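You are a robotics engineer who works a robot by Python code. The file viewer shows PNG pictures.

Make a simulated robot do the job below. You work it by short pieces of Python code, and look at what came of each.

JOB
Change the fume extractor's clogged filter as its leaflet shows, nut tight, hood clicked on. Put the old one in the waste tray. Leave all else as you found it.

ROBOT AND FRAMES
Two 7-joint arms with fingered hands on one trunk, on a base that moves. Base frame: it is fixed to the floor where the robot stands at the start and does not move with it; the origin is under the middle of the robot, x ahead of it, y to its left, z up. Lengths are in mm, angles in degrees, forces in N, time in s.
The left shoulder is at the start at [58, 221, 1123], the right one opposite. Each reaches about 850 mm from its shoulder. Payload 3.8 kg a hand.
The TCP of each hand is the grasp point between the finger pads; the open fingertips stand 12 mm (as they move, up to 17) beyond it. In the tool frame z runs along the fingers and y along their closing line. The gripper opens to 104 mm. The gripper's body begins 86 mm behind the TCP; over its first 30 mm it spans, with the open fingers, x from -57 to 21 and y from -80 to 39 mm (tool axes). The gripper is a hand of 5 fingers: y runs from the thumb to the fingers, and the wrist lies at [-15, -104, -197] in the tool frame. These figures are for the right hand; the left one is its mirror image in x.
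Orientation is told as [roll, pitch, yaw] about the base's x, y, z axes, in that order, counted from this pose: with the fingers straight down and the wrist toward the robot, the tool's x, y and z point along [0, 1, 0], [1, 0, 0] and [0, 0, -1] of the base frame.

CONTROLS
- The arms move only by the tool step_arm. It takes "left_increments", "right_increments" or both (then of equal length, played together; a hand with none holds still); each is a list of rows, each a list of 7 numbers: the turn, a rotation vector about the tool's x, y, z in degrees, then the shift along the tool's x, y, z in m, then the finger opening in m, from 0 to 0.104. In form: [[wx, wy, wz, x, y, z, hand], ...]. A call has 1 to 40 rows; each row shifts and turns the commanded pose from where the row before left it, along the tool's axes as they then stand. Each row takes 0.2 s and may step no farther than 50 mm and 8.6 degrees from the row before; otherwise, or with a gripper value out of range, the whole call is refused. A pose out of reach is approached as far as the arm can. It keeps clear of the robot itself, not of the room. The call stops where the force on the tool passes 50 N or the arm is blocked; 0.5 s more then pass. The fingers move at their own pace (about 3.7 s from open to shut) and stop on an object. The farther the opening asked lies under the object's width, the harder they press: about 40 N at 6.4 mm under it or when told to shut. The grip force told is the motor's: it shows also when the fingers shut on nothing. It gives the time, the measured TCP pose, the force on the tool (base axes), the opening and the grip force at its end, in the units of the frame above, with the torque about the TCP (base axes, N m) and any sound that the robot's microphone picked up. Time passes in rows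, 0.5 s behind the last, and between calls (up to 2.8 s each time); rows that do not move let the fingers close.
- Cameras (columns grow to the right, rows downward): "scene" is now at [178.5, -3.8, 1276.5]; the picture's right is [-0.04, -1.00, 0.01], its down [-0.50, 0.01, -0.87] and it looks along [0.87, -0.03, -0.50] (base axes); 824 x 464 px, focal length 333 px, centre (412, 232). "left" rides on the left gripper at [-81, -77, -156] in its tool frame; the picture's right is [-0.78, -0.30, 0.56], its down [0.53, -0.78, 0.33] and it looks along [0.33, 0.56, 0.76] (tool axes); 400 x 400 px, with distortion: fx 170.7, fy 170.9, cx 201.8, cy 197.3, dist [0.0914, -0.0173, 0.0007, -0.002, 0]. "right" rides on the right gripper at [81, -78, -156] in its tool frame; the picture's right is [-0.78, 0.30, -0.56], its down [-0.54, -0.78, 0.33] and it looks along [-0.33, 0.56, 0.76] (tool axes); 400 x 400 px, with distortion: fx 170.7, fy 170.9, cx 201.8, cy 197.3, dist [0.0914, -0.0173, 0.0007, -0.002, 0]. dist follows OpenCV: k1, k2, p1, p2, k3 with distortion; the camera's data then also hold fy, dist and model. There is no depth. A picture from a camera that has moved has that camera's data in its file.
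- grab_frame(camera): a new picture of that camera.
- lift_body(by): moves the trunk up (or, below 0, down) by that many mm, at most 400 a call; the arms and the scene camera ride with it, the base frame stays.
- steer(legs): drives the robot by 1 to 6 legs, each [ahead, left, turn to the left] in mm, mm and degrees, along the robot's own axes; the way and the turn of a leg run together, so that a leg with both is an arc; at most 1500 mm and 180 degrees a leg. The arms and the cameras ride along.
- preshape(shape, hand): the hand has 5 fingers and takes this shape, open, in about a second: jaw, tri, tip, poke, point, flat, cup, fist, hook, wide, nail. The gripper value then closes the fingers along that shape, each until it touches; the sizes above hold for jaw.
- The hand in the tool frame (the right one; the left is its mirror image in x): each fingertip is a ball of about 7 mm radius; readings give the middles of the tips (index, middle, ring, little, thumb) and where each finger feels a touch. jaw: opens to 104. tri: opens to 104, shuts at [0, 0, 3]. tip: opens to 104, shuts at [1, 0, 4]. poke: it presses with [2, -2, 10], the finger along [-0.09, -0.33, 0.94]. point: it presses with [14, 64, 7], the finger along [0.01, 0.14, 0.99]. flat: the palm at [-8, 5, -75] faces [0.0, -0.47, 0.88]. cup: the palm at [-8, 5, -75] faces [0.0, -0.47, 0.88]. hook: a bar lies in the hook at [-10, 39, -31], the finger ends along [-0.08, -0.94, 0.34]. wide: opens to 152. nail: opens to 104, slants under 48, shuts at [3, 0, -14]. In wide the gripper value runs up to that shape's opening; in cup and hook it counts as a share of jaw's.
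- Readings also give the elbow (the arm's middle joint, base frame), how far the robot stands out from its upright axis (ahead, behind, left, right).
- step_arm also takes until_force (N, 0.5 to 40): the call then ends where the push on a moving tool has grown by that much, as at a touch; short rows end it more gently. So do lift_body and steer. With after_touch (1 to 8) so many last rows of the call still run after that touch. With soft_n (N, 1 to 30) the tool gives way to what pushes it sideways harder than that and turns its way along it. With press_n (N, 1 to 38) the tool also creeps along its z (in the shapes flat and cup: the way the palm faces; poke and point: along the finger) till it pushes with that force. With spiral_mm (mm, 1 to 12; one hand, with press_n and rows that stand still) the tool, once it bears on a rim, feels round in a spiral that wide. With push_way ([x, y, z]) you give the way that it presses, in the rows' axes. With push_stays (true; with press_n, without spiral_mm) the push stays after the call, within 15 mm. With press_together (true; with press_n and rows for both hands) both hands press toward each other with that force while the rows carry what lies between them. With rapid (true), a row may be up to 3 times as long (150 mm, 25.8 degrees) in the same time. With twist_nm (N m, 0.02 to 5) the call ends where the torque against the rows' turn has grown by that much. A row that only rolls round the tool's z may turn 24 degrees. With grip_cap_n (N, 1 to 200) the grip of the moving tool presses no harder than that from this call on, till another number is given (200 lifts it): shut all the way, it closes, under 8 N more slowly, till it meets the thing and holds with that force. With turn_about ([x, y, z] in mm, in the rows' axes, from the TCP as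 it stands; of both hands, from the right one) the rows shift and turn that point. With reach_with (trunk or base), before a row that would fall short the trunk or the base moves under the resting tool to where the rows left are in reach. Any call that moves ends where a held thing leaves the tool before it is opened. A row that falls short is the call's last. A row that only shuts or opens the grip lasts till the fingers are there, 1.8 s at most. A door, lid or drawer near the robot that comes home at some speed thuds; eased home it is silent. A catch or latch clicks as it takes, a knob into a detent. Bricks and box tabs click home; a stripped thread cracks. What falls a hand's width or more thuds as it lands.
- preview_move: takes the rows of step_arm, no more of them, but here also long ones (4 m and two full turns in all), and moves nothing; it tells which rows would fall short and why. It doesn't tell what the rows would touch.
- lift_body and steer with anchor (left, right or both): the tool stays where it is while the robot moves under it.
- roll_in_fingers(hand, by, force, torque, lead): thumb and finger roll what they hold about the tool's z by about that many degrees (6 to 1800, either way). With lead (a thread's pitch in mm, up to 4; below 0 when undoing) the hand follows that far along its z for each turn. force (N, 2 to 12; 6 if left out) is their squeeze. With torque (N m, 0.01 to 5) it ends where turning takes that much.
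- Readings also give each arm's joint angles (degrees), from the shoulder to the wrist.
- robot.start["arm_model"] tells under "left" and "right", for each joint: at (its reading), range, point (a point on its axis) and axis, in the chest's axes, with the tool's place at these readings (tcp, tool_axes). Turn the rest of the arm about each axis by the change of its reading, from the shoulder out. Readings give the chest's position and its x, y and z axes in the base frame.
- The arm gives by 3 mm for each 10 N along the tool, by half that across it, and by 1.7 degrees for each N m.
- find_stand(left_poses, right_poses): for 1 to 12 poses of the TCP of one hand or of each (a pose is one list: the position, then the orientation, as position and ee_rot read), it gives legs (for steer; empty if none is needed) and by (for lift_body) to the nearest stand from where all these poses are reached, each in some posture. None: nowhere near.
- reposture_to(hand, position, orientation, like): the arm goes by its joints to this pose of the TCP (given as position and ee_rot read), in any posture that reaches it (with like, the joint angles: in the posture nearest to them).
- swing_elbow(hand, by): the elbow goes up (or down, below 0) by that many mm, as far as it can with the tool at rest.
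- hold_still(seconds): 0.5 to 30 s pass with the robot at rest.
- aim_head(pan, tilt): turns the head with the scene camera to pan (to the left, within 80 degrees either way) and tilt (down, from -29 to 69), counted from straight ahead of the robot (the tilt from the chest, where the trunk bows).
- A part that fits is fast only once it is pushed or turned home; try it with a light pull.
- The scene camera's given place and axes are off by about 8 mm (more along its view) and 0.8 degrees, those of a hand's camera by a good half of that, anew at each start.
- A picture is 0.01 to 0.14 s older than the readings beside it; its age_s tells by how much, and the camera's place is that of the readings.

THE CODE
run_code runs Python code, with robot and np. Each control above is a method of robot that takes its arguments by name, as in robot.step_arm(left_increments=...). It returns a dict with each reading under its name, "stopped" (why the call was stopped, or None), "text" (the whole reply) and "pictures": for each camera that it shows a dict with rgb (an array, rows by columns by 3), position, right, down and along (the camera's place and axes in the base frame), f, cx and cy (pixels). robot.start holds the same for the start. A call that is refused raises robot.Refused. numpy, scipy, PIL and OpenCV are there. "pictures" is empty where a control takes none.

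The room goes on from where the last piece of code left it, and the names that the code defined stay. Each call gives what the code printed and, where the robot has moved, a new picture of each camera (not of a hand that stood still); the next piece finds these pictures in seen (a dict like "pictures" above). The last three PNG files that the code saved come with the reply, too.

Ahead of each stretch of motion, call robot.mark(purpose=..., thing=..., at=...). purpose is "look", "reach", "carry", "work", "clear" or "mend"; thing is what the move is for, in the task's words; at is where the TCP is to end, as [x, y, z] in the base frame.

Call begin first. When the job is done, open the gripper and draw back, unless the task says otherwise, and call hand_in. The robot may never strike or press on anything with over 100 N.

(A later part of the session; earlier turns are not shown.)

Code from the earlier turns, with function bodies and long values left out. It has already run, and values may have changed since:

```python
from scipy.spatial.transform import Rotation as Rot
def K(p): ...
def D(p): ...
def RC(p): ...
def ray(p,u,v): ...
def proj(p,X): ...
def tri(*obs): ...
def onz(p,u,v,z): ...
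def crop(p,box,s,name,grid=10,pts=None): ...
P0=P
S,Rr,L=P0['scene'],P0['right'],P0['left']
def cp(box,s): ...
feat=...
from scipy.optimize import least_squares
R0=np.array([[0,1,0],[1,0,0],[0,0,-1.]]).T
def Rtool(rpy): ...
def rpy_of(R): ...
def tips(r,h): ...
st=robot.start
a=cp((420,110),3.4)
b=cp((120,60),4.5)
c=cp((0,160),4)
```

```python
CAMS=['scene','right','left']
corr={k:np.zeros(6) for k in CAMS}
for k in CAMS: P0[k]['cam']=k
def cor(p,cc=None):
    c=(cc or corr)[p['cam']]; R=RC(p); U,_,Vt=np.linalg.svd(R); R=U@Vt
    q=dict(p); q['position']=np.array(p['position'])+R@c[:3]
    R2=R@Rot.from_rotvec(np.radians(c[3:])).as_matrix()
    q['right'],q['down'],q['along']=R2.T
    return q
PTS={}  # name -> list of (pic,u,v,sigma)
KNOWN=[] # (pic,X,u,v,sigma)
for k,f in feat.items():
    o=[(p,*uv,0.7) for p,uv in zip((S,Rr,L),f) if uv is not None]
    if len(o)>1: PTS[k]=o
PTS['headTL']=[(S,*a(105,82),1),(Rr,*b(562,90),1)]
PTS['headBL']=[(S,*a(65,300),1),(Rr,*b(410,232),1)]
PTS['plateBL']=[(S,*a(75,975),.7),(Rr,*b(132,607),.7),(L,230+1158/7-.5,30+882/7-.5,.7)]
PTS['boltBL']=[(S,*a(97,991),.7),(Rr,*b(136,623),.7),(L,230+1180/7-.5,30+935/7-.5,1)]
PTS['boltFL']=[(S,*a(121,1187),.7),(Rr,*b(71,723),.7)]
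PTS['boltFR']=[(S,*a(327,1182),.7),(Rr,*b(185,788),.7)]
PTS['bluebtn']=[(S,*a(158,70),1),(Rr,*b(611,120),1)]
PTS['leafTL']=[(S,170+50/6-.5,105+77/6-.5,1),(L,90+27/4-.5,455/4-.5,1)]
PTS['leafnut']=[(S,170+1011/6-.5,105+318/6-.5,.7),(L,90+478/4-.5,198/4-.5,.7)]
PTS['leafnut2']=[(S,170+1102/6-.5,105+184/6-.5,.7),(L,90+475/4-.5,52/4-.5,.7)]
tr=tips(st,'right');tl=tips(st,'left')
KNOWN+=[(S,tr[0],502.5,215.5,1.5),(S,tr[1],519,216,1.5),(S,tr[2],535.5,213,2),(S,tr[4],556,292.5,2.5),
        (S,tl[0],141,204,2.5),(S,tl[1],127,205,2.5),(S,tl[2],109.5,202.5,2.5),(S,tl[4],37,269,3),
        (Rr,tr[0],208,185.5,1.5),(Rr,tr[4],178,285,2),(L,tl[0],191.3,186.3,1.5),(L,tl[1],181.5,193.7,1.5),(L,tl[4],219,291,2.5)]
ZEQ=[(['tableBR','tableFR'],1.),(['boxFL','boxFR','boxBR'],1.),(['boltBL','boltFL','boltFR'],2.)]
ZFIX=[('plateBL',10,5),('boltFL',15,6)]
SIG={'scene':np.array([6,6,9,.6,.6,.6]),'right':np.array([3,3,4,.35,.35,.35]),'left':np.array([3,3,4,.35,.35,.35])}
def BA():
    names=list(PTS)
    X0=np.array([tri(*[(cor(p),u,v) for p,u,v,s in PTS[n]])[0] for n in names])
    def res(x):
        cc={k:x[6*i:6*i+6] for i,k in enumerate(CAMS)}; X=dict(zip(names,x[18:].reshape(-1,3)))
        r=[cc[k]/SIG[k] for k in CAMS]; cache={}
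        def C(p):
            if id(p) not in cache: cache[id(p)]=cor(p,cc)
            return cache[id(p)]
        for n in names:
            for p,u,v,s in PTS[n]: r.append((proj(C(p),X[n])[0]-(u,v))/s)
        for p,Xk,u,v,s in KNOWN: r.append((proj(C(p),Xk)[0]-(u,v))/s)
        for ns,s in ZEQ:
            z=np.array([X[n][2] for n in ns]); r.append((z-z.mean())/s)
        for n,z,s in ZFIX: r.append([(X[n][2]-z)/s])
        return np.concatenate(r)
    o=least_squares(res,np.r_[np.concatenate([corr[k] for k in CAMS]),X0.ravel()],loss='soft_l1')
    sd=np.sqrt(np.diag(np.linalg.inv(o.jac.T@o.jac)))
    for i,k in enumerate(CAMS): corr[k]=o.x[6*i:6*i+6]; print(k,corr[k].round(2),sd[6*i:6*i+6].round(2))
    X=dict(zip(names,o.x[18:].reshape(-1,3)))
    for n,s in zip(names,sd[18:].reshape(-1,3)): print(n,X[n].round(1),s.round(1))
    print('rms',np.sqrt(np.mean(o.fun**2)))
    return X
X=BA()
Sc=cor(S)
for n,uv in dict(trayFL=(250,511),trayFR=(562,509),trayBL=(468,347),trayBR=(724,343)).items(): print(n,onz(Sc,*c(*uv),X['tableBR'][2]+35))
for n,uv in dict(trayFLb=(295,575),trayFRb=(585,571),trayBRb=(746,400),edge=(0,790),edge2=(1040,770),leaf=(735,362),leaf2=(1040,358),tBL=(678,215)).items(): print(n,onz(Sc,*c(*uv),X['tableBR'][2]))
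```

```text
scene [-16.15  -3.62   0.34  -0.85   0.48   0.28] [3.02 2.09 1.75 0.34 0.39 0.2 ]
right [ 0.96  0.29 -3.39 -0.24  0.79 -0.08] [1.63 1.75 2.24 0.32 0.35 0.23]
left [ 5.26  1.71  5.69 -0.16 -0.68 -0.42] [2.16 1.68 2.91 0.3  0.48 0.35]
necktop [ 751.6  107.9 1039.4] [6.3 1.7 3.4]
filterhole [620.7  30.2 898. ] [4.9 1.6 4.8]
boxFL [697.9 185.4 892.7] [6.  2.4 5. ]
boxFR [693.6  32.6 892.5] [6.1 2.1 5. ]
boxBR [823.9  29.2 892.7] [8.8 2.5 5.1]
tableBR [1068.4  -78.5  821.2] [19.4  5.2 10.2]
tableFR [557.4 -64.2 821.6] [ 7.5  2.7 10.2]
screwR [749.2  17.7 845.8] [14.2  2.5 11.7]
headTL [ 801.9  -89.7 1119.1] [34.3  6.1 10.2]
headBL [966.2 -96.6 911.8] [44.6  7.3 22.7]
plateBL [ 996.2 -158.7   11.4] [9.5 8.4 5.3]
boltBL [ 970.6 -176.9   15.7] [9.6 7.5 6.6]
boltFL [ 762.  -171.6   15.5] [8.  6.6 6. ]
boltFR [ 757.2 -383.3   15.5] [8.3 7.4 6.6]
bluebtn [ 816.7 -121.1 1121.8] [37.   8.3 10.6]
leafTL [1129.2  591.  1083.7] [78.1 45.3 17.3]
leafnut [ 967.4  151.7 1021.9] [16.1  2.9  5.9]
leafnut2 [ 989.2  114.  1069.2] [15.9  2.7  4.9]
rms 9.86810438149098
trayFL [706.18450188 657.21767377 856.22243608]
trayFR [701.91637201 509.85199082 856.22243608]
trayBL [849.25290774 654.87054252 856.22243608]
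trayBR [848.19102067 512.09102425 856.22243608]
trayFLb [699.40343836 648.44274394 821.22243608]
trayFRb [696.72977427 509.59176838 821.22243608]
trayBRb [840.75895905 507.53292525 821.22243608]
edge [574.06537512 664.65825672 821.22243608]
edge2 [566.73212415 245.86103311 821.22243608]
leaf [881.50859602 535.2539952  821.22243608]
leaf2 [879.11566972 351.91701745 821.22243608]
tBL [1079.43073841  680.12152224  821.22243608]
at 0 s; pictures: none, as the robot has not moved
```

```python
def showres(X):
    for n in PTS:
        print(n,[(p['cam'][0],(proj(cor(p),X[n])[0]-(u,v)).round(1).tolist()) for p,u,v,s in PTS[n]])
    print([(p['cam'][0],(proj(cor(p),Xk)[0]-(u,v)).round(1).tolist()) for p,Xk,u,v,s in KNOWN])
showres(X)
crop(L,(280,0,400,260),4.5,'c.png')
```

```text
necktop [('s', [-0.2, -0.3]), ('r', [0.0, 0.3]), ('l', [0.0, 0.1])]
filterhole [('s', [0.0, 0.1]), ('r', [-0.1, 0.0]), ('l', [-0.1, -0.2])]
boxFL [('s', [0.3, 0.6]), ('r', [0.1, -0.6]), ('l', [-0.0, 0.0])]
boxFR [('s', [-1.1, 0.2]), ('r', [0.2, 0.1]), ('l', [0.2, -0.6])]
boxBR [('s', [0.0, 0.6]), ('r', [0.3, -0.5])]
tableBR [('s', [-0.7, 0.4]), ('r', [0.1, -0.4]), ('l', [0.3, -0.6])]
tableFR [('s', [-0.2, 0.7]), ('r', [1.0, -0.6])]
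screwR [('s', [-0.3, -0.1]), ('r', [0.2, 0.3])]
headTL [('s', [0.4, 0.1]), ('r', [-0.3, -0.4])]
headBL [('s', [0.4, 0.1]), ('r', [-0.3, -0.4])]
plateBL [('s', [1.2, -0.2]), ('r', [0.1, 0.5]), ('l', [-67.6, 3.4])]
boltBL [('s', [0.1, 0.2]), ('r', [-0.1, 0.5]), ('l', [-64.8, -3.7])]
boltFL [('s', [-0.1, -0.2]), ('r', [-0.0, 0.7])]
boltFR [('s', [0.0, -0.1]), ('r', [-0.2, 0.2])]
bluebtn [('s', [0.3, 0.0]), ('r', [-0.3, -0.3])]
leafTL [('s', [0.2, -0.7]), ('l', [0.2, 0.9])]
leafnut [('s', [0.1, -0.3]), ('l', [0.1, 0.2])]
leafnut2 [('s', [0.1, -0.3]), ('l', [0.1, 0.2])]
[('s', [-0.8, -0.0]), ('s', [-0.1, -0.9]), ('s', [0.0, -1.2]), ('s', [0.6, -1.5]), ('s', [0.5, 0.4]), ('s', [-0.2, 0.9]), ('s', [0.8, -1.2]), ('s', [1.3, -0.5]), ('r', [-1.5, 1.4]), ('r', [-0.2, 1.0]), ('l', [-0.3, 1.1]), ('l', [0.8, 0.8]), ('l', [-0.1, -0.9])]
at 0 s; pictures: c.png
```

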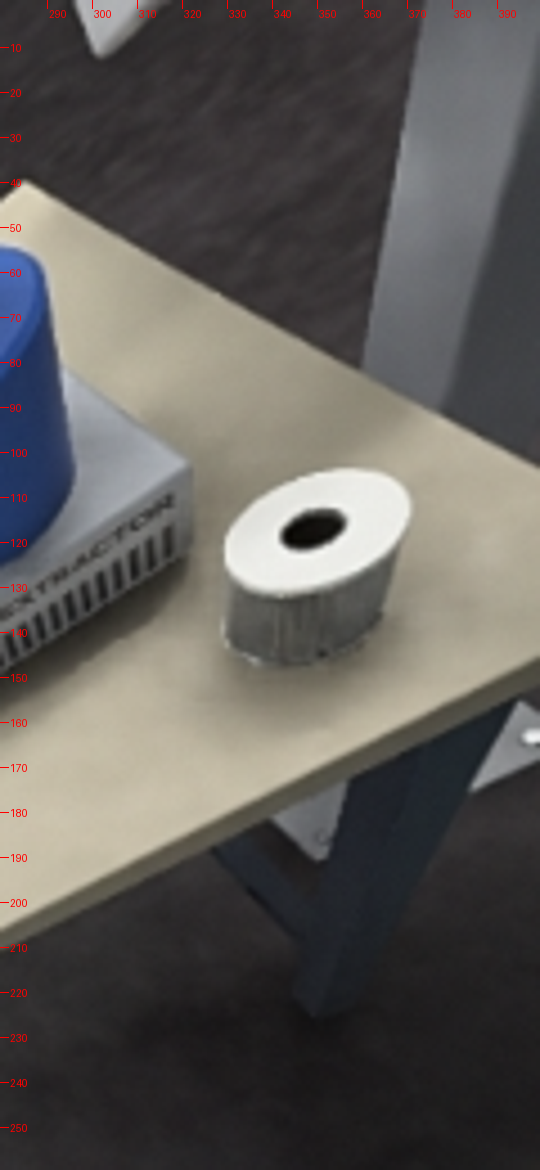

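```python
d=cp((280,0),4.5)
PTS['plateBL']=PTS['plateBL'][:2];PTS['boltBL']=PTS['boltBL'][:2]
PTS['boltFR'].append((L,*d(531,737),1));PTS['boltFL'].append((L,*d(322,838),1))
PTS['plateFL']=[(Rr,*b(49,732),.7),(L,*d(320,860),.7)]
PTS['plateFR']=[(Rr,*b(190,807),.7),(L,*d(519,703),.7)]
PTS['headBL'].append((L,*d(98,56),1))
ZEQ.append((['plateBL','plateFL','plateFR'],2.))
X=BA(); showres(X)
Sc=cor(S)
for n,uv in dict(trayFLb=(295,575),trayFRb=(585,571),trayBRb=(746,400),edge=(0,790),edge2=(1040,770),leaf=(735,362),leaf2=(1040,358),tBL=(678,215)).items(): print(n,onz(Sc,*c(*uv),X['tableBR'][2]))
print('leg',onz(cor(L),*d(325,1015),0), onz(cor(L),249,264,0))
```

```text
scene [-10.87  -4.35   3.31  -0.91  -0.23   0.38] [2.29 1.75 1.45 0.28 0.3  0.19]
right [ 1.36  2.86 -1.7   0.15  0.32 -0.23] [1.42 1.55 1.87 0.27 0.26 0.23]
left [ 1.8   2.46  5.55 -0.07  0.37 -0.18] [1.54 1.48 2.69 0.26 0.27 0.25]
necktop [ 739.   107.3 1044.8] [4.4 1.5 2.7]
filterhole [609.8  31.2 908.8] [3.1 1.4 3.2]
boxFL [683.5 182.1 904.6] [3.7 1.9 3.3]
boxFR [679.2  33.8 904.4] [3.7 1.7 3.2]
boxBR [805.1  32.1 904.6] [5.8 2.1 3.4]
tableBR [1023.5  -69.4  844.9] [9.7 3.4 5.2]
tableFR [541.4 -58.7 844.8] [3.9 1.7 5.2]
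screwR [737.5  20.9 855.2] [13.2  2.1 11.1]
headTL [ 787.2  -84.9 1121.7] [32.5  5.3  9.8]
headBL [961.1 -90.4 913. ] [10.4  3.9  5.6]
plateBL [ 998.1 -141.8   10. ] [8.1 6.  4.9]
boltBL [ 973.7 -164.    14.9] [8.1 5.9 6.5]
boltFL [ 763.7 -160.5   14.9] [6.7 5.2 5.9]
boltFR [ 760.1 -371.7   14.9] [6.9 5.9 6.5]
bluebtn [ 802.4 -115.4 1124. ] [35.   7.4 10.2]
leafTL [ 988.3  511.1 1113.2] [32.3 18.9  7.8]
leafnut [ 933.9  149.6 1032.5] [9.9 2.3 4.1]
leafnut2 [ 957.6  113.7 1076.6] [10.   2.2  3.6]
plateFL [ 737.1 -138.6   10.1] [6.8 5.5 5.7]
plateFR [ 789.4 -385.3   10.1] [16.2 12.6  5.7]
rms 0.9495058578969823
necktop [('s', [-0.2, -0.4]), ('r', [0.1, 0.1]), ('l', [0.1, 0.2])]
filterhole [('s', [0.1, -0.1]), ('r', [-0.2, 0.2]), ('l', [-0.1, -0.0])]
boxFL [('s', [0.5, 0.3]), ('r', [0.0, -0.5]), ('l', [-0.1, 0.2])]
boxFR [('s', [-0.8, -0.0]), ('r', [0.2, 0.3]), ('l', [0.1, -0.3])]
boxBR [('s', [0.1, 0.4]), ('r', [0.2, -0.4])]
tableBR [('s', [-0.0, 0.1]), ('r', [0.0, 0.1]), ('l', [-0.1, -0.1])]
tableFR [('s', [-0.2, -0.1]), ('r', [0.2, 0.3])]
screwR [('s', [-0.3, -0.1]), ('r', [0.2, 0.3])]
headTL [('s', [0.4, 0.1]), ('r', [-0.3, -0.3])]
headBL [('s', [0.3, 0.2]), ('r', [-0.2, -0.5]), ('l', [0.0, -0.0])]
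plateBL [('s', [0.1, -0.1]), ('r', [-0.3, -0.1])]
boltBL [('s', [-0.0, -0.0]), ('r', [0.0, 0.1])]
boltFL [('s', [-0.3, 0.0]), ('r', [0.0, 0.4]), ('l', [0.1, -1.2])]
boltFR [('s', [-0.0, 0.2]), ('r', [-0.1, -0.1]), ('l', [-0.1, -0.7])]
bluebtn [('s', [0.3, 0.0]), ('r', [-0.3, -0.2])]
leafTL [('s', [0.0, -0.0]), ('l', [0.0, 0.0])]
leafnut [('s', [0.0, -0.1]), ('l', [0.1, 0.1])]
leafnut2 [('s', [0.0, -0.0]), ('l', [0.0, 0.0])]
plateFL [('r', [-0.1, 0.3]), ('l', [-0.1, -0.2])]
plateFR [('r', [1.7, -6.8]), ('l', [0.2, 2.2])]
[('s', [-0.8, 0.0]), ('s', [0.2, -0.9]), ('s', [0.6, -1.3]), ('s', [0.0, 0.1]), ('s', [0.2, 1.3]), ('s', [-0.3, 1.8]), ('s', [0.9, -0.2]), ('s', [-0.2, 0.7]), ('r', [-0.3, 0.6]), ('r', [0.2, 0.4]), ('l', [-0.7, 0.8]), ('l', [0.3, 0.6]), ('l', [1.1, -1.8])]
trayFLb [673.07405304 623.34044248 844.8902554 ]
trayFRb [670.63533422 489.40812765 844.8902554 ]
trayBRb [807.83567059 488.63273574 844.8902554 ]
edge [553.28260353 638.0041683  844.8902554 ]
edge2 [547.51597493 235.68310013 844.8902554 ]
leaf [846.7010511  515.64655284 844.8902554 ]
leaf2 [844.02225863 339.69521455 844.8902554 ]
tBL [1035.9758173   657.05297788  844.8902554 ]
leg [570.56843961 -24.67738221   0.        ] [598.14213923 605.41733726   0.        ]
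at 0 s; pictures: none, as the robot has not moved
```

```python
del PTS['plateFR']; ZEQ[-1]=(['plateBL','plateFL'],2.)
for z in (200,300,400,500):
    print(z,onz(cor(Rr),88,322,z).round(),onz(cor(Rr),0,296,z).round(),onz(cor(Rr),72,399,z).round(),onz(cor(L),368,325,z).round(),onz(cor(L),399,316,z).round())
lp=[[741,107,1030,0,0,-30],[741,107,1150,0,0,-30],[741,107,950,0,0,-30],[610,31,890,0,0,-45],[740,556,890,0,0,10],[650,350,970,0,0,-10]]
rp=[[741,107,1000,0,0,15],[741,107,1060,0,0,15]]
print(robot.find_stand(left_poses=lp,right_poses=rp))
AM=robot.start['arm_model']
def fk(h,q):
    m=AM[h]; T=np.eye(4); pts=[]
    for i in range(7):
        p=np.array(m['point'][i]); ax=np.array(m['axis'][i]); ax=ax/np.linalg.norm(ax)
        pts.append(T[:3,:3]@p+T[:3,3])
        R=Rot.from_rotvec(ax*np.radians(q[i]-m['at'][i])).as_matrix()
        A=np.eye(4);A[:3,:3]=R;A[:3,3]=p-R@p; T=T@A
    return T[:3,:3]@np.array(m['tcp'])+T[:3,3], T[:3,:3]@np.array(m['tool_axes']).T, np.array(pts)
def ik(h,pos,rpy,chest,cax,q0):
    m=AM[h]; lo,hi=np.array(m['range']).T; C=np.array(cax).T
    pt=C.T@(np.array(pos)-chest); Rt=C.T@Rtool(rpy); mid=(lo+hi)/2
    def f(q):
        p,R,_=fk(h,q); return np.r_[p-pt,Rot.from_matrix(R@Rt.T).as_rotvec()*300,((q-mid)/(hi-lo)*2)**3*0.5]
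    o=least_squares(f,np.clip(q0,lo+.5,hi-.5),bounds=(lo,hi))
    el=C@fk(h,o.x)[2][3]+chest
    return o.x.round(0),round(float(np.linalg.norm(o.fun[:6])),1),el.round(0)
for dx,dy,dz in [(170,230,200),(170,230,120),(120,230,200)]:
    ch=np.array(st['chest position'])+[dx,dy,dz]; print(dx,dy,dz)
    for p in lp: print(' L',p,*ik('left',p[:3],p[3:],ch,st['chest axes'],AM['left']['at']))
    for p in rp: print(' R',p,*ik('right',p[:3],p[3:],ch,st['chest axes'],AM['right']['at']))
```

```text
200 [ 214. -201.  200.] [223. 127. 200.] [   0. -296.  200.] [207. 210. 200.] [212. 105. 200.]
300 [ 226. -184.  300.] [234. 113. 300.] [  32. -270.  300.] [224. 210. 300.] [228. 116. 300.]
400 [ 238. -168.  400.] [245.  99. 400.] [  63. -245.  400.] [241. 211. 400.] [245. 126. 400.]
500 [ 249. -151.  500.] [255.  86. 500.] [  95. -220.  500.] [258. 211. 500.] [261. 136. 500.]
{'stopped': None, 'text': 'legs: [[225.0, 0.0, 0.0]]\nby: 0.0', 'legs': [[225.0, 0.0, 0.0]], 'by': 0.0, 'pictures': {}}
170 230 200
 L [741, 107, 1030, 0, 0, -30] [ 80.   8. -81.  77.  45. -63.  43.] 0.0 [ 506.  464. 1229.]
 L [741, 107, 1150, 0, 0, -30] [ 97.   9. -83.  80.  62. -68.  44.] 0.0 [ 521.  470. 1316.]
 L [741, 107, 950, 0, 0, -30] [ 69.   5. -79.  70.  36. -57.  40.] 0.0 [ 485.  450. 1181.]
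 L [610, 31, 890, 0, 0, -45] [ 56.   1. -82.  78.  24. -56.  37.] 0.0 [ 443.  426. 1124.]
 L [740, 556, 890, 0, 0, 10] [ 40.  54. -49.  90.  31. -51.  50.] 0.0 [ 340.  675. 1169.]
 L [650, 350, 970, 0, 0, -10] [ 54.  52. -69. 120.  28. -68.  59.] 0.0 [ 378.  663. 1186.]
 R [741, 107, 1000, 0, 0, 15] [  90.   47.  -99.  102. -131.   51. -124.] 0.0 [ 445. -183. 1281.]
 R [741, 107, 1060, 0, 0, 15] [  96.   49.  -97.  105. -124.   56. -127.] 0.0 [ 443. -190. 1308.]
170 230 120
 L [741, 107, 1030, 0, 0, -30] [ 92.   9. -83.  80.  56. -67.  44.] 0.0 [ 519.  470. 1207.]
 L [741, 107, 1150, 0, 0, -30] [108.   8. -83.  77.  72. -71.  42.] 0.0 [ 518.  464. 1288.]
 L [741, 107, 950, 0, 0, -30] [ 80.   8. -81.  77.  45. -63.  43.] 0.0 [ 506.  464. 1149.]
 L [610, 31, 890, 0, 0, -45] [ 68.   3. -84.  88.  34. -63.  43.] 0.0 [ 478.  438. 1090.]
 L [740, 556, 890, 0, 0, 10] [ 52.  63. -57.  99.  40. -57.  52.] 0.0 [ 345.  700. 1139.]
 L [650, 350, 970, 0, 0, -10] [ 74.  56. -77. 126.  41. -73.  63.] 0.0 [ 401.  677. 1168.]
 R [741, 107, 1000, 0, 0, 15] [  99.   49.  -96.  106. -121.   58. -128.] 0.0 [ 442. -192. 1236.]
 R [741, 107, 1060, 0, 0, 15] [ 105.   49.  -94.  106. -114.   63. -131.] 0.0 [ 440. -193. 1260.]
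120 230 200
 L [741, 107, 1030, 0, 0, -30] [ 82.   2. -80.  61.  51. -57.  33.] 0.0 [ 459.  434. 1239.]
 L [741, 107, 1150, 0, 0, -30] [ 97.   4. -81.  65.  64. -65.  34.] 0.0 [ 472.  441. 1313.]
 L [741, 107, 950, 0, 0, -30] [ 74.  -1. -79.  52.  45. -50.  31.] 0.0 [ 443.  415. 1201.]
 L [610, 31, 890, 0, 0, -45] [ 61.  -3. -82.  66.  32. -50.  31.] 0.0 [ 408.  408. 1145.]
 L [740, 556, 890, 0, 0, 10] [ 47.  46. -50.  77.  33. -50.  42.] 0.0 [ 327.  645. 1160.]
 L [650, 350, 970, 0, 0, -10] [ 58.  47. -68. 109.  32. -65.  54.] 0.0 [ 351.  645. 1185.]
 R [741, 107, 1000, 0, 0, 15] [  93.   40. -101.   89. -124.   46. -131.] 0.0 [ 418. -156. 1288.]
 R [741, 107, 1060, 0, 0, 15] [  98.   42.  -99.   92. -118.   52. -134.] 0.0 [ 415. -164. 1313.]
at 0 s; pictures: scene
```

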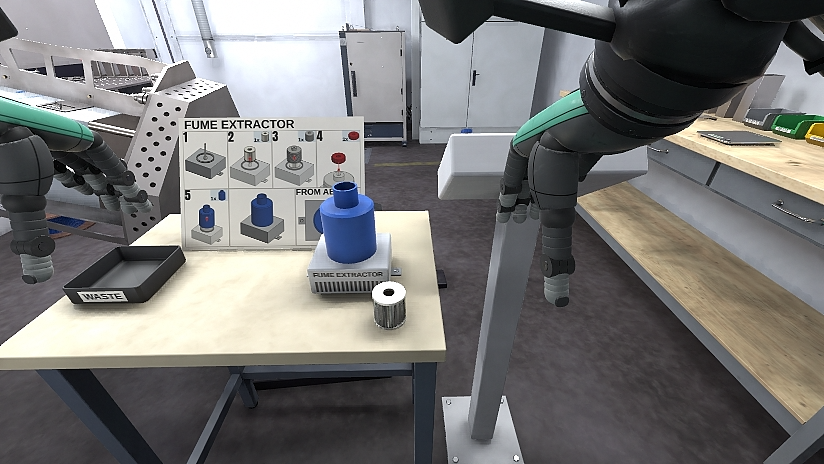

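```python
lp=[[741,107,980,0,0,-35],[741,107,1100,0,0,-35],[741,107,950,0,0,-35],[610,31,890,0,0,-35],[740,556,890,0,0,0],[650,400,900,0,0,-35],[620,420,1100,0,0,-35]]
rp=[[741,107,1000,0,0,30],[741,107,1160,0,0,30],[700,290,965,0,0,30],[700,290,965,0,0,50],[640,280,965,0,0,30],[620,-150,1100,0,0,30]]
for dx,dy,dz in [(220,150,0),(220,150,100),(220,180,100)]:
    ch=np.array(st['chest position'])+[dx,dy,dz]; print(dx,dy,dz)
    for p in lp: print(' L',p,*ik('left',p[:3],p[3:],ch,st['chest axes'],AM['left']['at']))
    for p in rp: print(' R',p,*ik('right',p[:3],p[3:],ch,st['chest axes'],AM['right']['at']))
def circ(cx,cy,z,r,n=48):
    t=np.linspace(0,2*np.pi,n,endpoint=False); return np.c_[cx+r*np.cos(t),cy+r*np.sin(t),np.full(n,z)]
M=np.vstack([circ(740,107.3,1044.8,22.3),circ(740,107.3,1010,22.3),circ(740,107.3,1004,49),circ(740,107.3,904.6,49),circ(609.8,31.2,908.8,28.7),circ(609.8,31.2,845,28.7),circ(609.8,31.2,908.8,9.5)])
crop(S,(300,170,420,340),7,'a.png',pts=proj(cor(S),M))
crop(Rr,(70,25,210,210),6,'b.png',pts=proj(cor(Rr),M))
crop(L,(230,30,400,170),7,'c.png',pts=proj(cor(L),M))
```

```text
220 150 0
 L [741, 107, 980, 0, 0, -35] [100.  28. -82. 103.  68. -70.  42.] 0.0 [ 549.  484. 1130.]
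 L [741, 107, 1100, 0, 0, -35] [115.  25. -80.  95.  84. -76.  37.] 0.0 [ 543.  470. 1202.]
 L [741, 107, 950, 0, 0, -35] [ 96.  28. -82. 103.  64. -69.  43.] 0.0 [ 549.  485. 1109.]
 L [610, 31, 890, 0, 0, -35] [ 95.  17. -93. 118.  50. -74.  71.] 0.0 [ 565.  431. 1099.]
 L [740, 556, 890, 0, 0, 0] [ 45.  86. -40. 109.  70. -53.  27.] 0.0 [ 320.  662. 1105.]
 L [650, 400, 900, 0, 0, -35] [  2.  85.   4. 131.  80. -54.   7.] 0.0 [ 305.  663. 1095.]
 L [620, 420, 1100, 0, 0, -35] [ 87.  88. -43. 125. 107. -80.   6.] 0.0 [ 311.  663. 1138.]
 R [741, 107, 1000, 0, 0, 30] [ 111.   43.  -90.  111. -103.   65. -138.] 0.0 [ 507. -249. 1169.]
 R [741, 107, 1160, 0, 0, 30] [ 124.   37.  -81.   96.  -88.   80. -147.] 0.0 [ 506. -221. 1231.]
 R [700, 290, 965, 0, 0, 30] [ 114.   11.  -97.   98. -110.   65. -115.] 0.0 [ 562.  -99. 1192.]
 R [700, 290, 965, 0, 0, 50] [ 111.   15.  -95.   97. -102.   56. -142.] 0.0 [ 563. -119. 1176.]
 R [640, 280, 965, 0, 0, 30] [ 117.   14.  -97.  111. -112.   68. -105.] 0.0 [ 557. -112. 1205.]
 R [620, -150, 1100, 0, 0, 30] [ 170.   93. -126.  125.  -76.   83. -172.] 5.1 [ 298. -363. 1127.]
220 150 100
 L [741, 107, 980, 0, 0, -35] [ 84.  28. -80. 103.  53. -67.  42.] 0.0 [ 541.  484. 1154.]
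 L [741, 107, 1100, 0, 0, -35] [103.  28. -82. 102.  71. -71.  42.] 0.0 [ 549.  483. 1243.]
 L [741, 107, 950, 0, 0, -35] [ 78.  28. -79. 102.  48. -66.  41.] 0.0 [ 534.  481. 1129.]
 L [610, 31, 890, 0, 0, -35] [ 68.  18. -87. 113.  28. -75.  61.] 0.0 [ 524.  432. 1075.]
 L [740, 556, 890, 0, 0, 0] [ 33.  80. -39. 104.  59. -43.  30.] 0.0 [ 327.  656. 1167.]
 L [650, 400, 900, 0, 0, -35] [ 26.  83. -38. 126.  66. -40.   9.] 0.0 [ 316.  660. 1180.]
 L [620, 420, 1100, 0, 0, -35] [ -7.  78.  36. 134.  92. -75.   4.] 0.0 [ 289.  661. 1173.]
 R [741, 107, 1000, 0, 0, 30] [ 102.   44.  -97.  112. -117.   57. -132.] 0.0 [ 510. -251. 1230.]
 R [741, 107, 1160, 0, 0, 30] [ 116.   42.  -86.  107.  -97.   71. -141.] 0.0 [ 506. -243. 1291.]
 R [700, 290, 965, 0, 0, 30] [ 104.   10. -104.   98. -124.   60. -109.] 0.0 [ 571.  -93. 1236.]
 R [700, 290, 965, 0, 0, 50] [ 103.   14. -103.   96. -113.   47. -136.] 0.0 [ 569. -112. 1234.]
 R [640, 280, 965, 0, 0, 30] [ 106.   12. -105.  110. -127.   65.  -99.] 0.0 [ 569. -103. 1246.]
 R [620, -150, 1100, 0, 0, 30] [ 159.  102. -129.  134.  -90.   75. -172.] 13.1 [ 274. -361. 1179.]
220 180 100
 L [741, 107, 980, 0, 0, -35] [ 85.  23. -81.  99.  52. -67.  44.] 0.0 [ 551.  488. 1156.]
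 L [741, 107, 1100, 0, 0, -35] [104.  23. -83.  98.  70. -71.  44.] 0.0 [ 558.  487. 1247.]
 L [741, 107, 950, 0, 0, -35] [ 80.  22. -80.  98.  48. -66.  43.] 0.0 [ 544.  485. 1131.]
 L [610, 31, 890, 0, 0, -35] [ 70.  12. -88. 108.  28. -76.  62.] 0.0 [ 532.  432. 1078.]
 L [740, 556, 890, 0, 0, 0] [ 37.  78. -43. 107.  54. -46.  36.] 0.0 [ 335.  683. 1160.]
 L [650, 400, 900, 0, 0, -35] [ 33.  79. -44. 128.  60. -45.  15.] 0.0 [ 329.  684. 1160.]
 L [620, 420, 1100, 0, 0, -35] [  1.  83.  26. 136.  92. -70.  10.] 0.0 [ 302.  693. 1199.]
 R [741, 107, 1000, 0, 0, 30] [ 101.   49.  -96.  114. -116.   56. -137.] 0.0 [ 492. -241. 1225.]
 R [741, 107, 1160, 0, 0, 30] [ 114.   47.  -85.  109.  -96.   71. -145.] 0.0 [ 492. -233. 1283.]
 R [700, 290, 965, 0, 0, 30] [ 103.   16. -104.  103. -125.   60. -110.] 0.0 [ 567.  -92. 1236.]
 R [700, 290, 965, 0, 0, 50] [ 103.   19. -104.  101. -114.   47. -137.] 0.0 [ 563. -110. 1235.]
 R [640, 280, 965, 0, 0, 30] [ 105.   18. -105.  115. -129.   65. -100.] 0.0 [ 564. -104. 1243.]
 R [620, -150, 1100, 0, 0, 30] [ 150.  102. -121.  133.  -90.   75. -172.] 32.1 [ 266. -331. 1184.]
at 0 s; pictures: a.png, b.png, c.png
```

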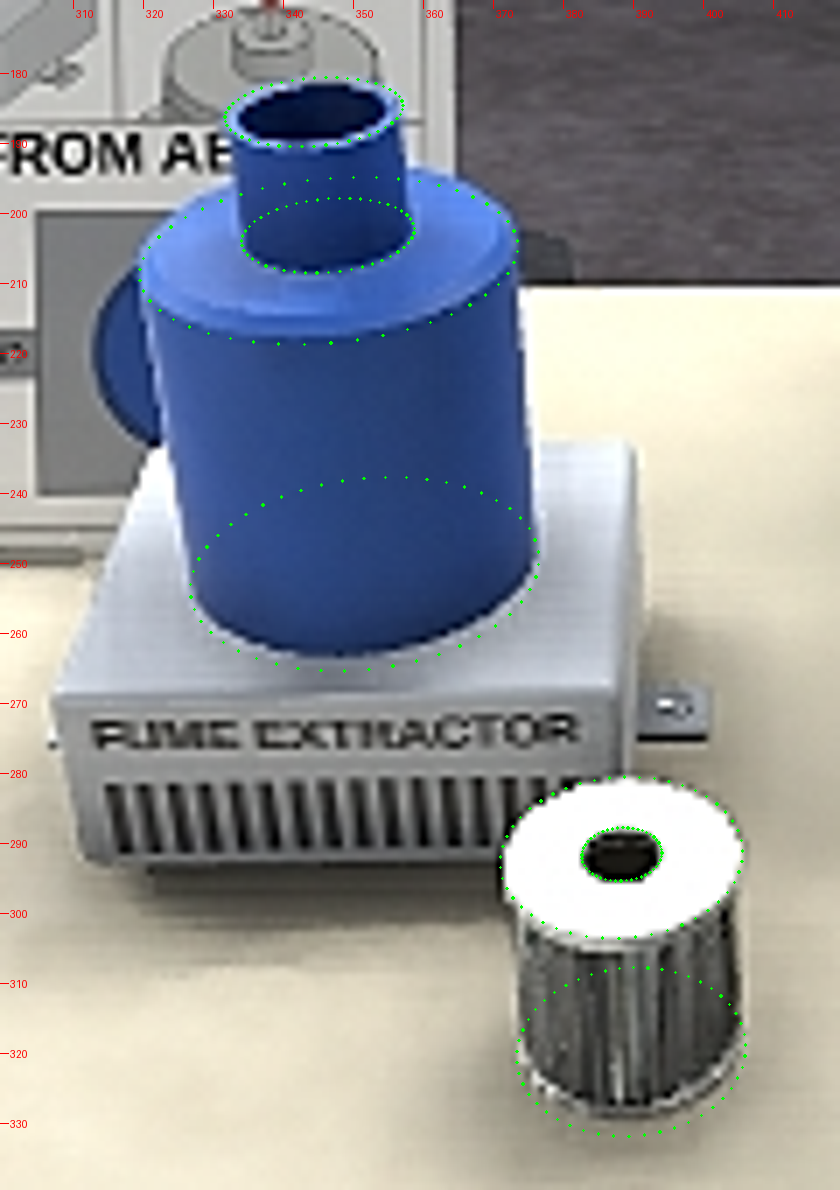

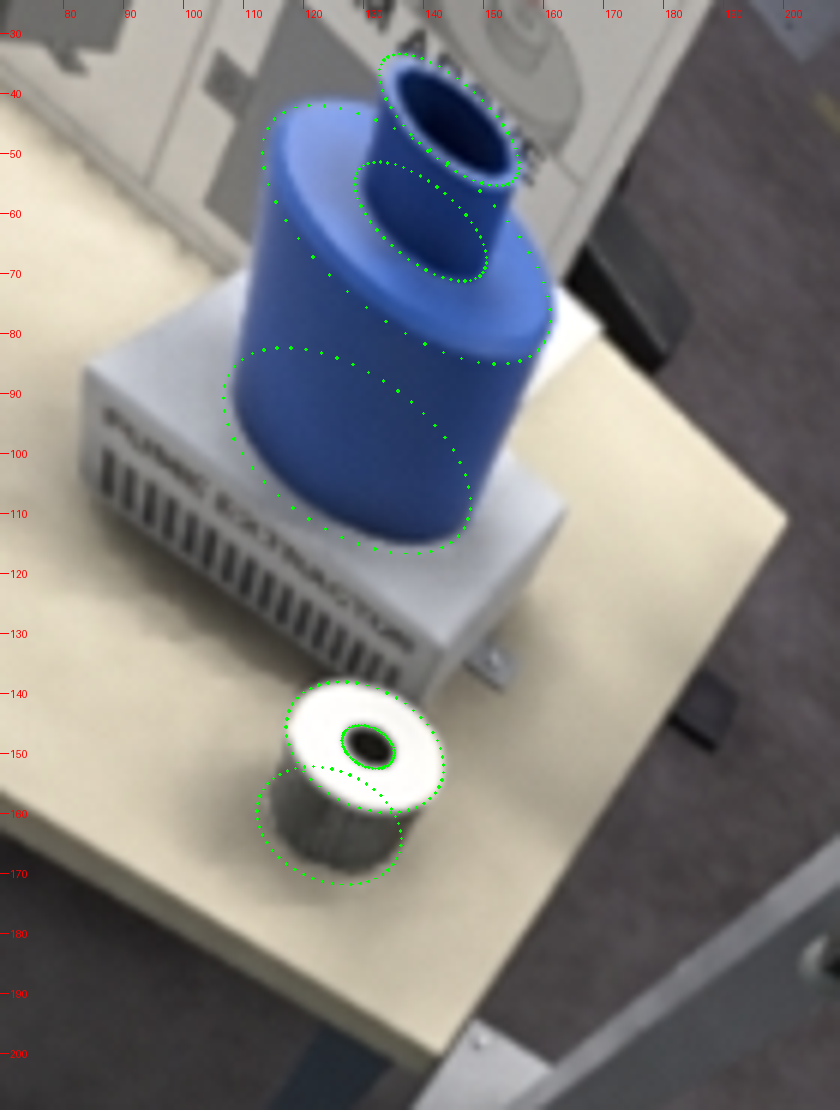

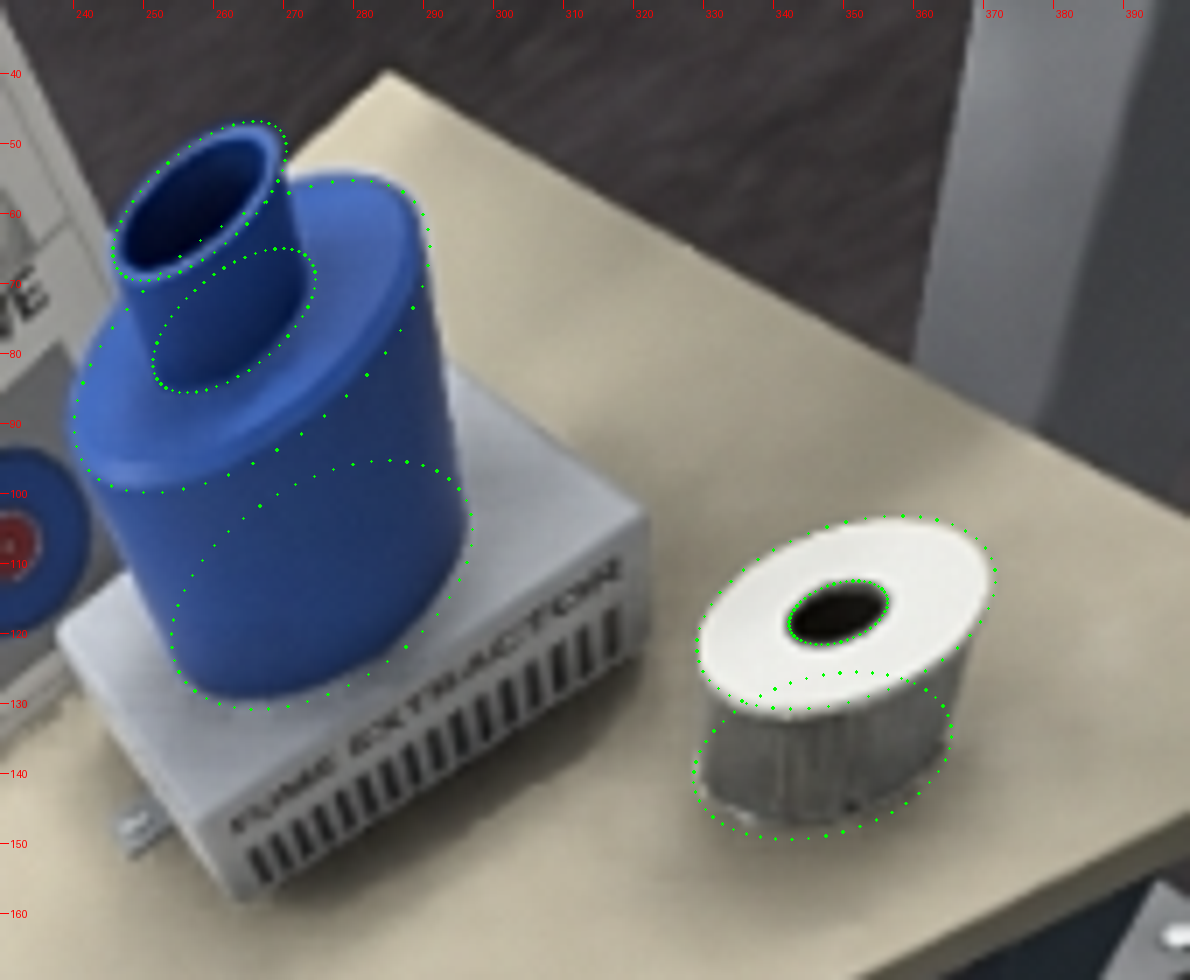

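```python
def show(r,keys=None):
    print(r['text'])
robot.mark(purpose="reach",thing="hood",at=[619,50,1123])
r=robot.steer(legs=[[200,150,0]]); show(r)
r=robot.aim_head(pan=0,tilt=33); show(r)
```

```text
t: 2.1
left_position: [661.2, 449.9, 1119.0]
left_ee_rot: [0.0, 0.2, 0.2]
left_wrist_force: [0.4, 0.1, -0.7]
left_wrist_torque: [-0.05, 0.03, 0.01]
left_grip_width: 103.9
left_grasp_force: 0.0
left_shape: jaw
left_fingertips: [[-4.8, 57.9, 3.1], [11.6, 58.3, 4.8], [28.1, 60.2, -0.1], [42.7, 57.8, -18.9], [0.2, -58.4, 2.0]]
left_joint angles: [67.8, 54.5, -12.5, 118.5, 64.8, -115.1, 33.5]
left_elbow: [420.7, 606.7, 1056.7]
right_position: [620.2, 55.4, 1122.6]
right_ee_rot: [0.0, 0.2, 0.2]
right_wrist_force: [0.2, -0.3, -0.5]
right_wrist_torque: [-0.03, 0.02, 0.06]
right_grip_width: 103.7
right_grasp_force: 0.2
right_shape: jaw
right_fingertips: [[6.6, 57.9, 2.7], [-11.7, 59.1, 3.3], [-28.3, 59.0, -0.3], [-43.3, 57.5, -18.6], [-0.3, -59.3, 2.0]]
right_joint angles: [100.1, 40.1, -51.8, 124.8, -106.7, 114.9, -108.3]
right_elbow: [495.7, -238.9, 1144.6]
trunk travel left (down, up): [-204.0, 253.0]
robot x, y, heading: [200.5, 150.2, 0.0]
stands out: [541.0, 367.0, 536.0, 460.0]
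chest position: [218.7, 153.4, 1131.5]
chest axes: [[0.9856, 0.0031, -0.1693], [-0.0034, 1.0, -0.0017], [0.1693, 0.0023, 0.9856]]
head pan, tilt: [-2.1, 20.4]
t: 3.2
left_position: [660.1, 448.3, 1120.3]
left_ee_rot: [0.0, 0.0, 0.2]
left_wrist_force: [-0.3, -0.1, 0.0]
left_wrist_torque: [0.0, 0.01, 0.03]
left_grip_width: 103.9
left_grasp_force: 0.1
left_shape: jaw
left_fingertips: [[-4.8, 57.9, 3.1], [11.6, 58.3, 4.8], [28.1, 60.2, -0.1], [42.7, 57.8, -18.9], [0.2, -58.4, 2.0]]
left_joint angles: [67.7, 54.5, -12.5, 118.6, 64.8, -115.1, 33.5]
left_elbow: [416.0, 607.0, 1053.2]
right_position: [619.0, 52.6, 1123.9]
right_ee_rot: [0.1, 0.1, 0.2]
right_wrist_force: [-0.3, -0.4, -0.6]
right_wrist_torque: [0.0, 0.03, -0.03]
right_grip_width: 103.7
right_grasp_force: 0.1
right_shape: jaw
right_fingertips: [[6.6, 57.9, 2.7], [-11.7, 59.1, 3.3], [-28.3, 59.0, -0.3], [-43.3, 57.5, -18.6], [-0.3, -59.3, 2.0]]
right_joint angles: [100.1, 40.1, -51.8, 124.9, -106.7, 114.9, -108.3]
right_elbow: [495.7, -238.9, 1144.6]
trunk travel left (down, up): [-204.0, 253.0]
robot x, y, heading: [200.1, 149.9, 0.0]
stands out: [539.0, 367.0, 535.0, 462.0]
chest position: [216.8, 153.2, 1129.6]
chest axes: [[0.9859, 0.0033, -0.1676], [-0.0034, 1.0, -0.0001], [0.1676, 0.0007, 0.9859]]
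head pan, tilt: [0.0, 33.1]
at 3 s; pictures: scene, right, left
```

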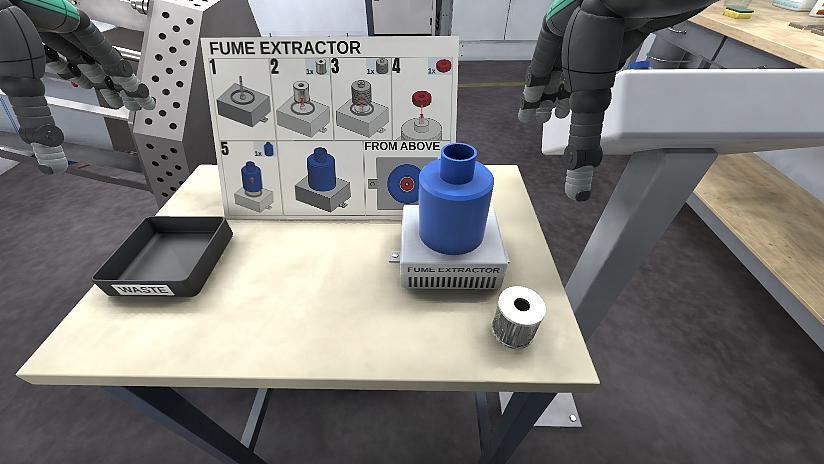

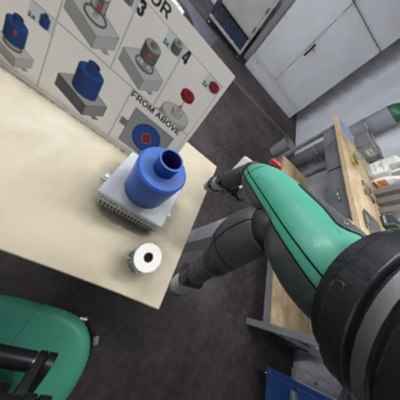

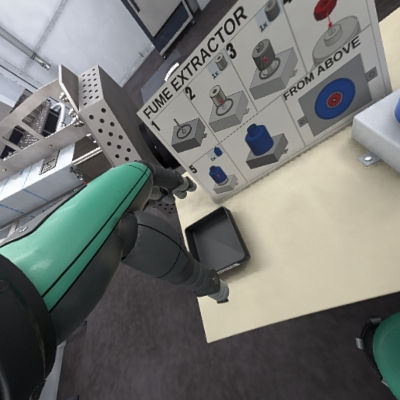

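```python
def keep():
    o={}
    for k,v in seen.items():
        q=dict(v);q['cam']=k;o[k]=q
    return o
P1=keep(); r1=r
print(P1['scene']['position'])
crop(P1['scene'],(380,135,560,355),5.5,'a.png',pts=proj(cor(P1['scene']),M))
crop(P1['right'],(85,130,225,315),6.5,'b.png',pts=proj(cor(P1['right']),M))
crop(P1['scene'],(195,30,465,225),5,'c.png')
```

```text
[ 368.1  152.1 1255.3]
at 3 s; pictures: a.png, b.png, c.png
```

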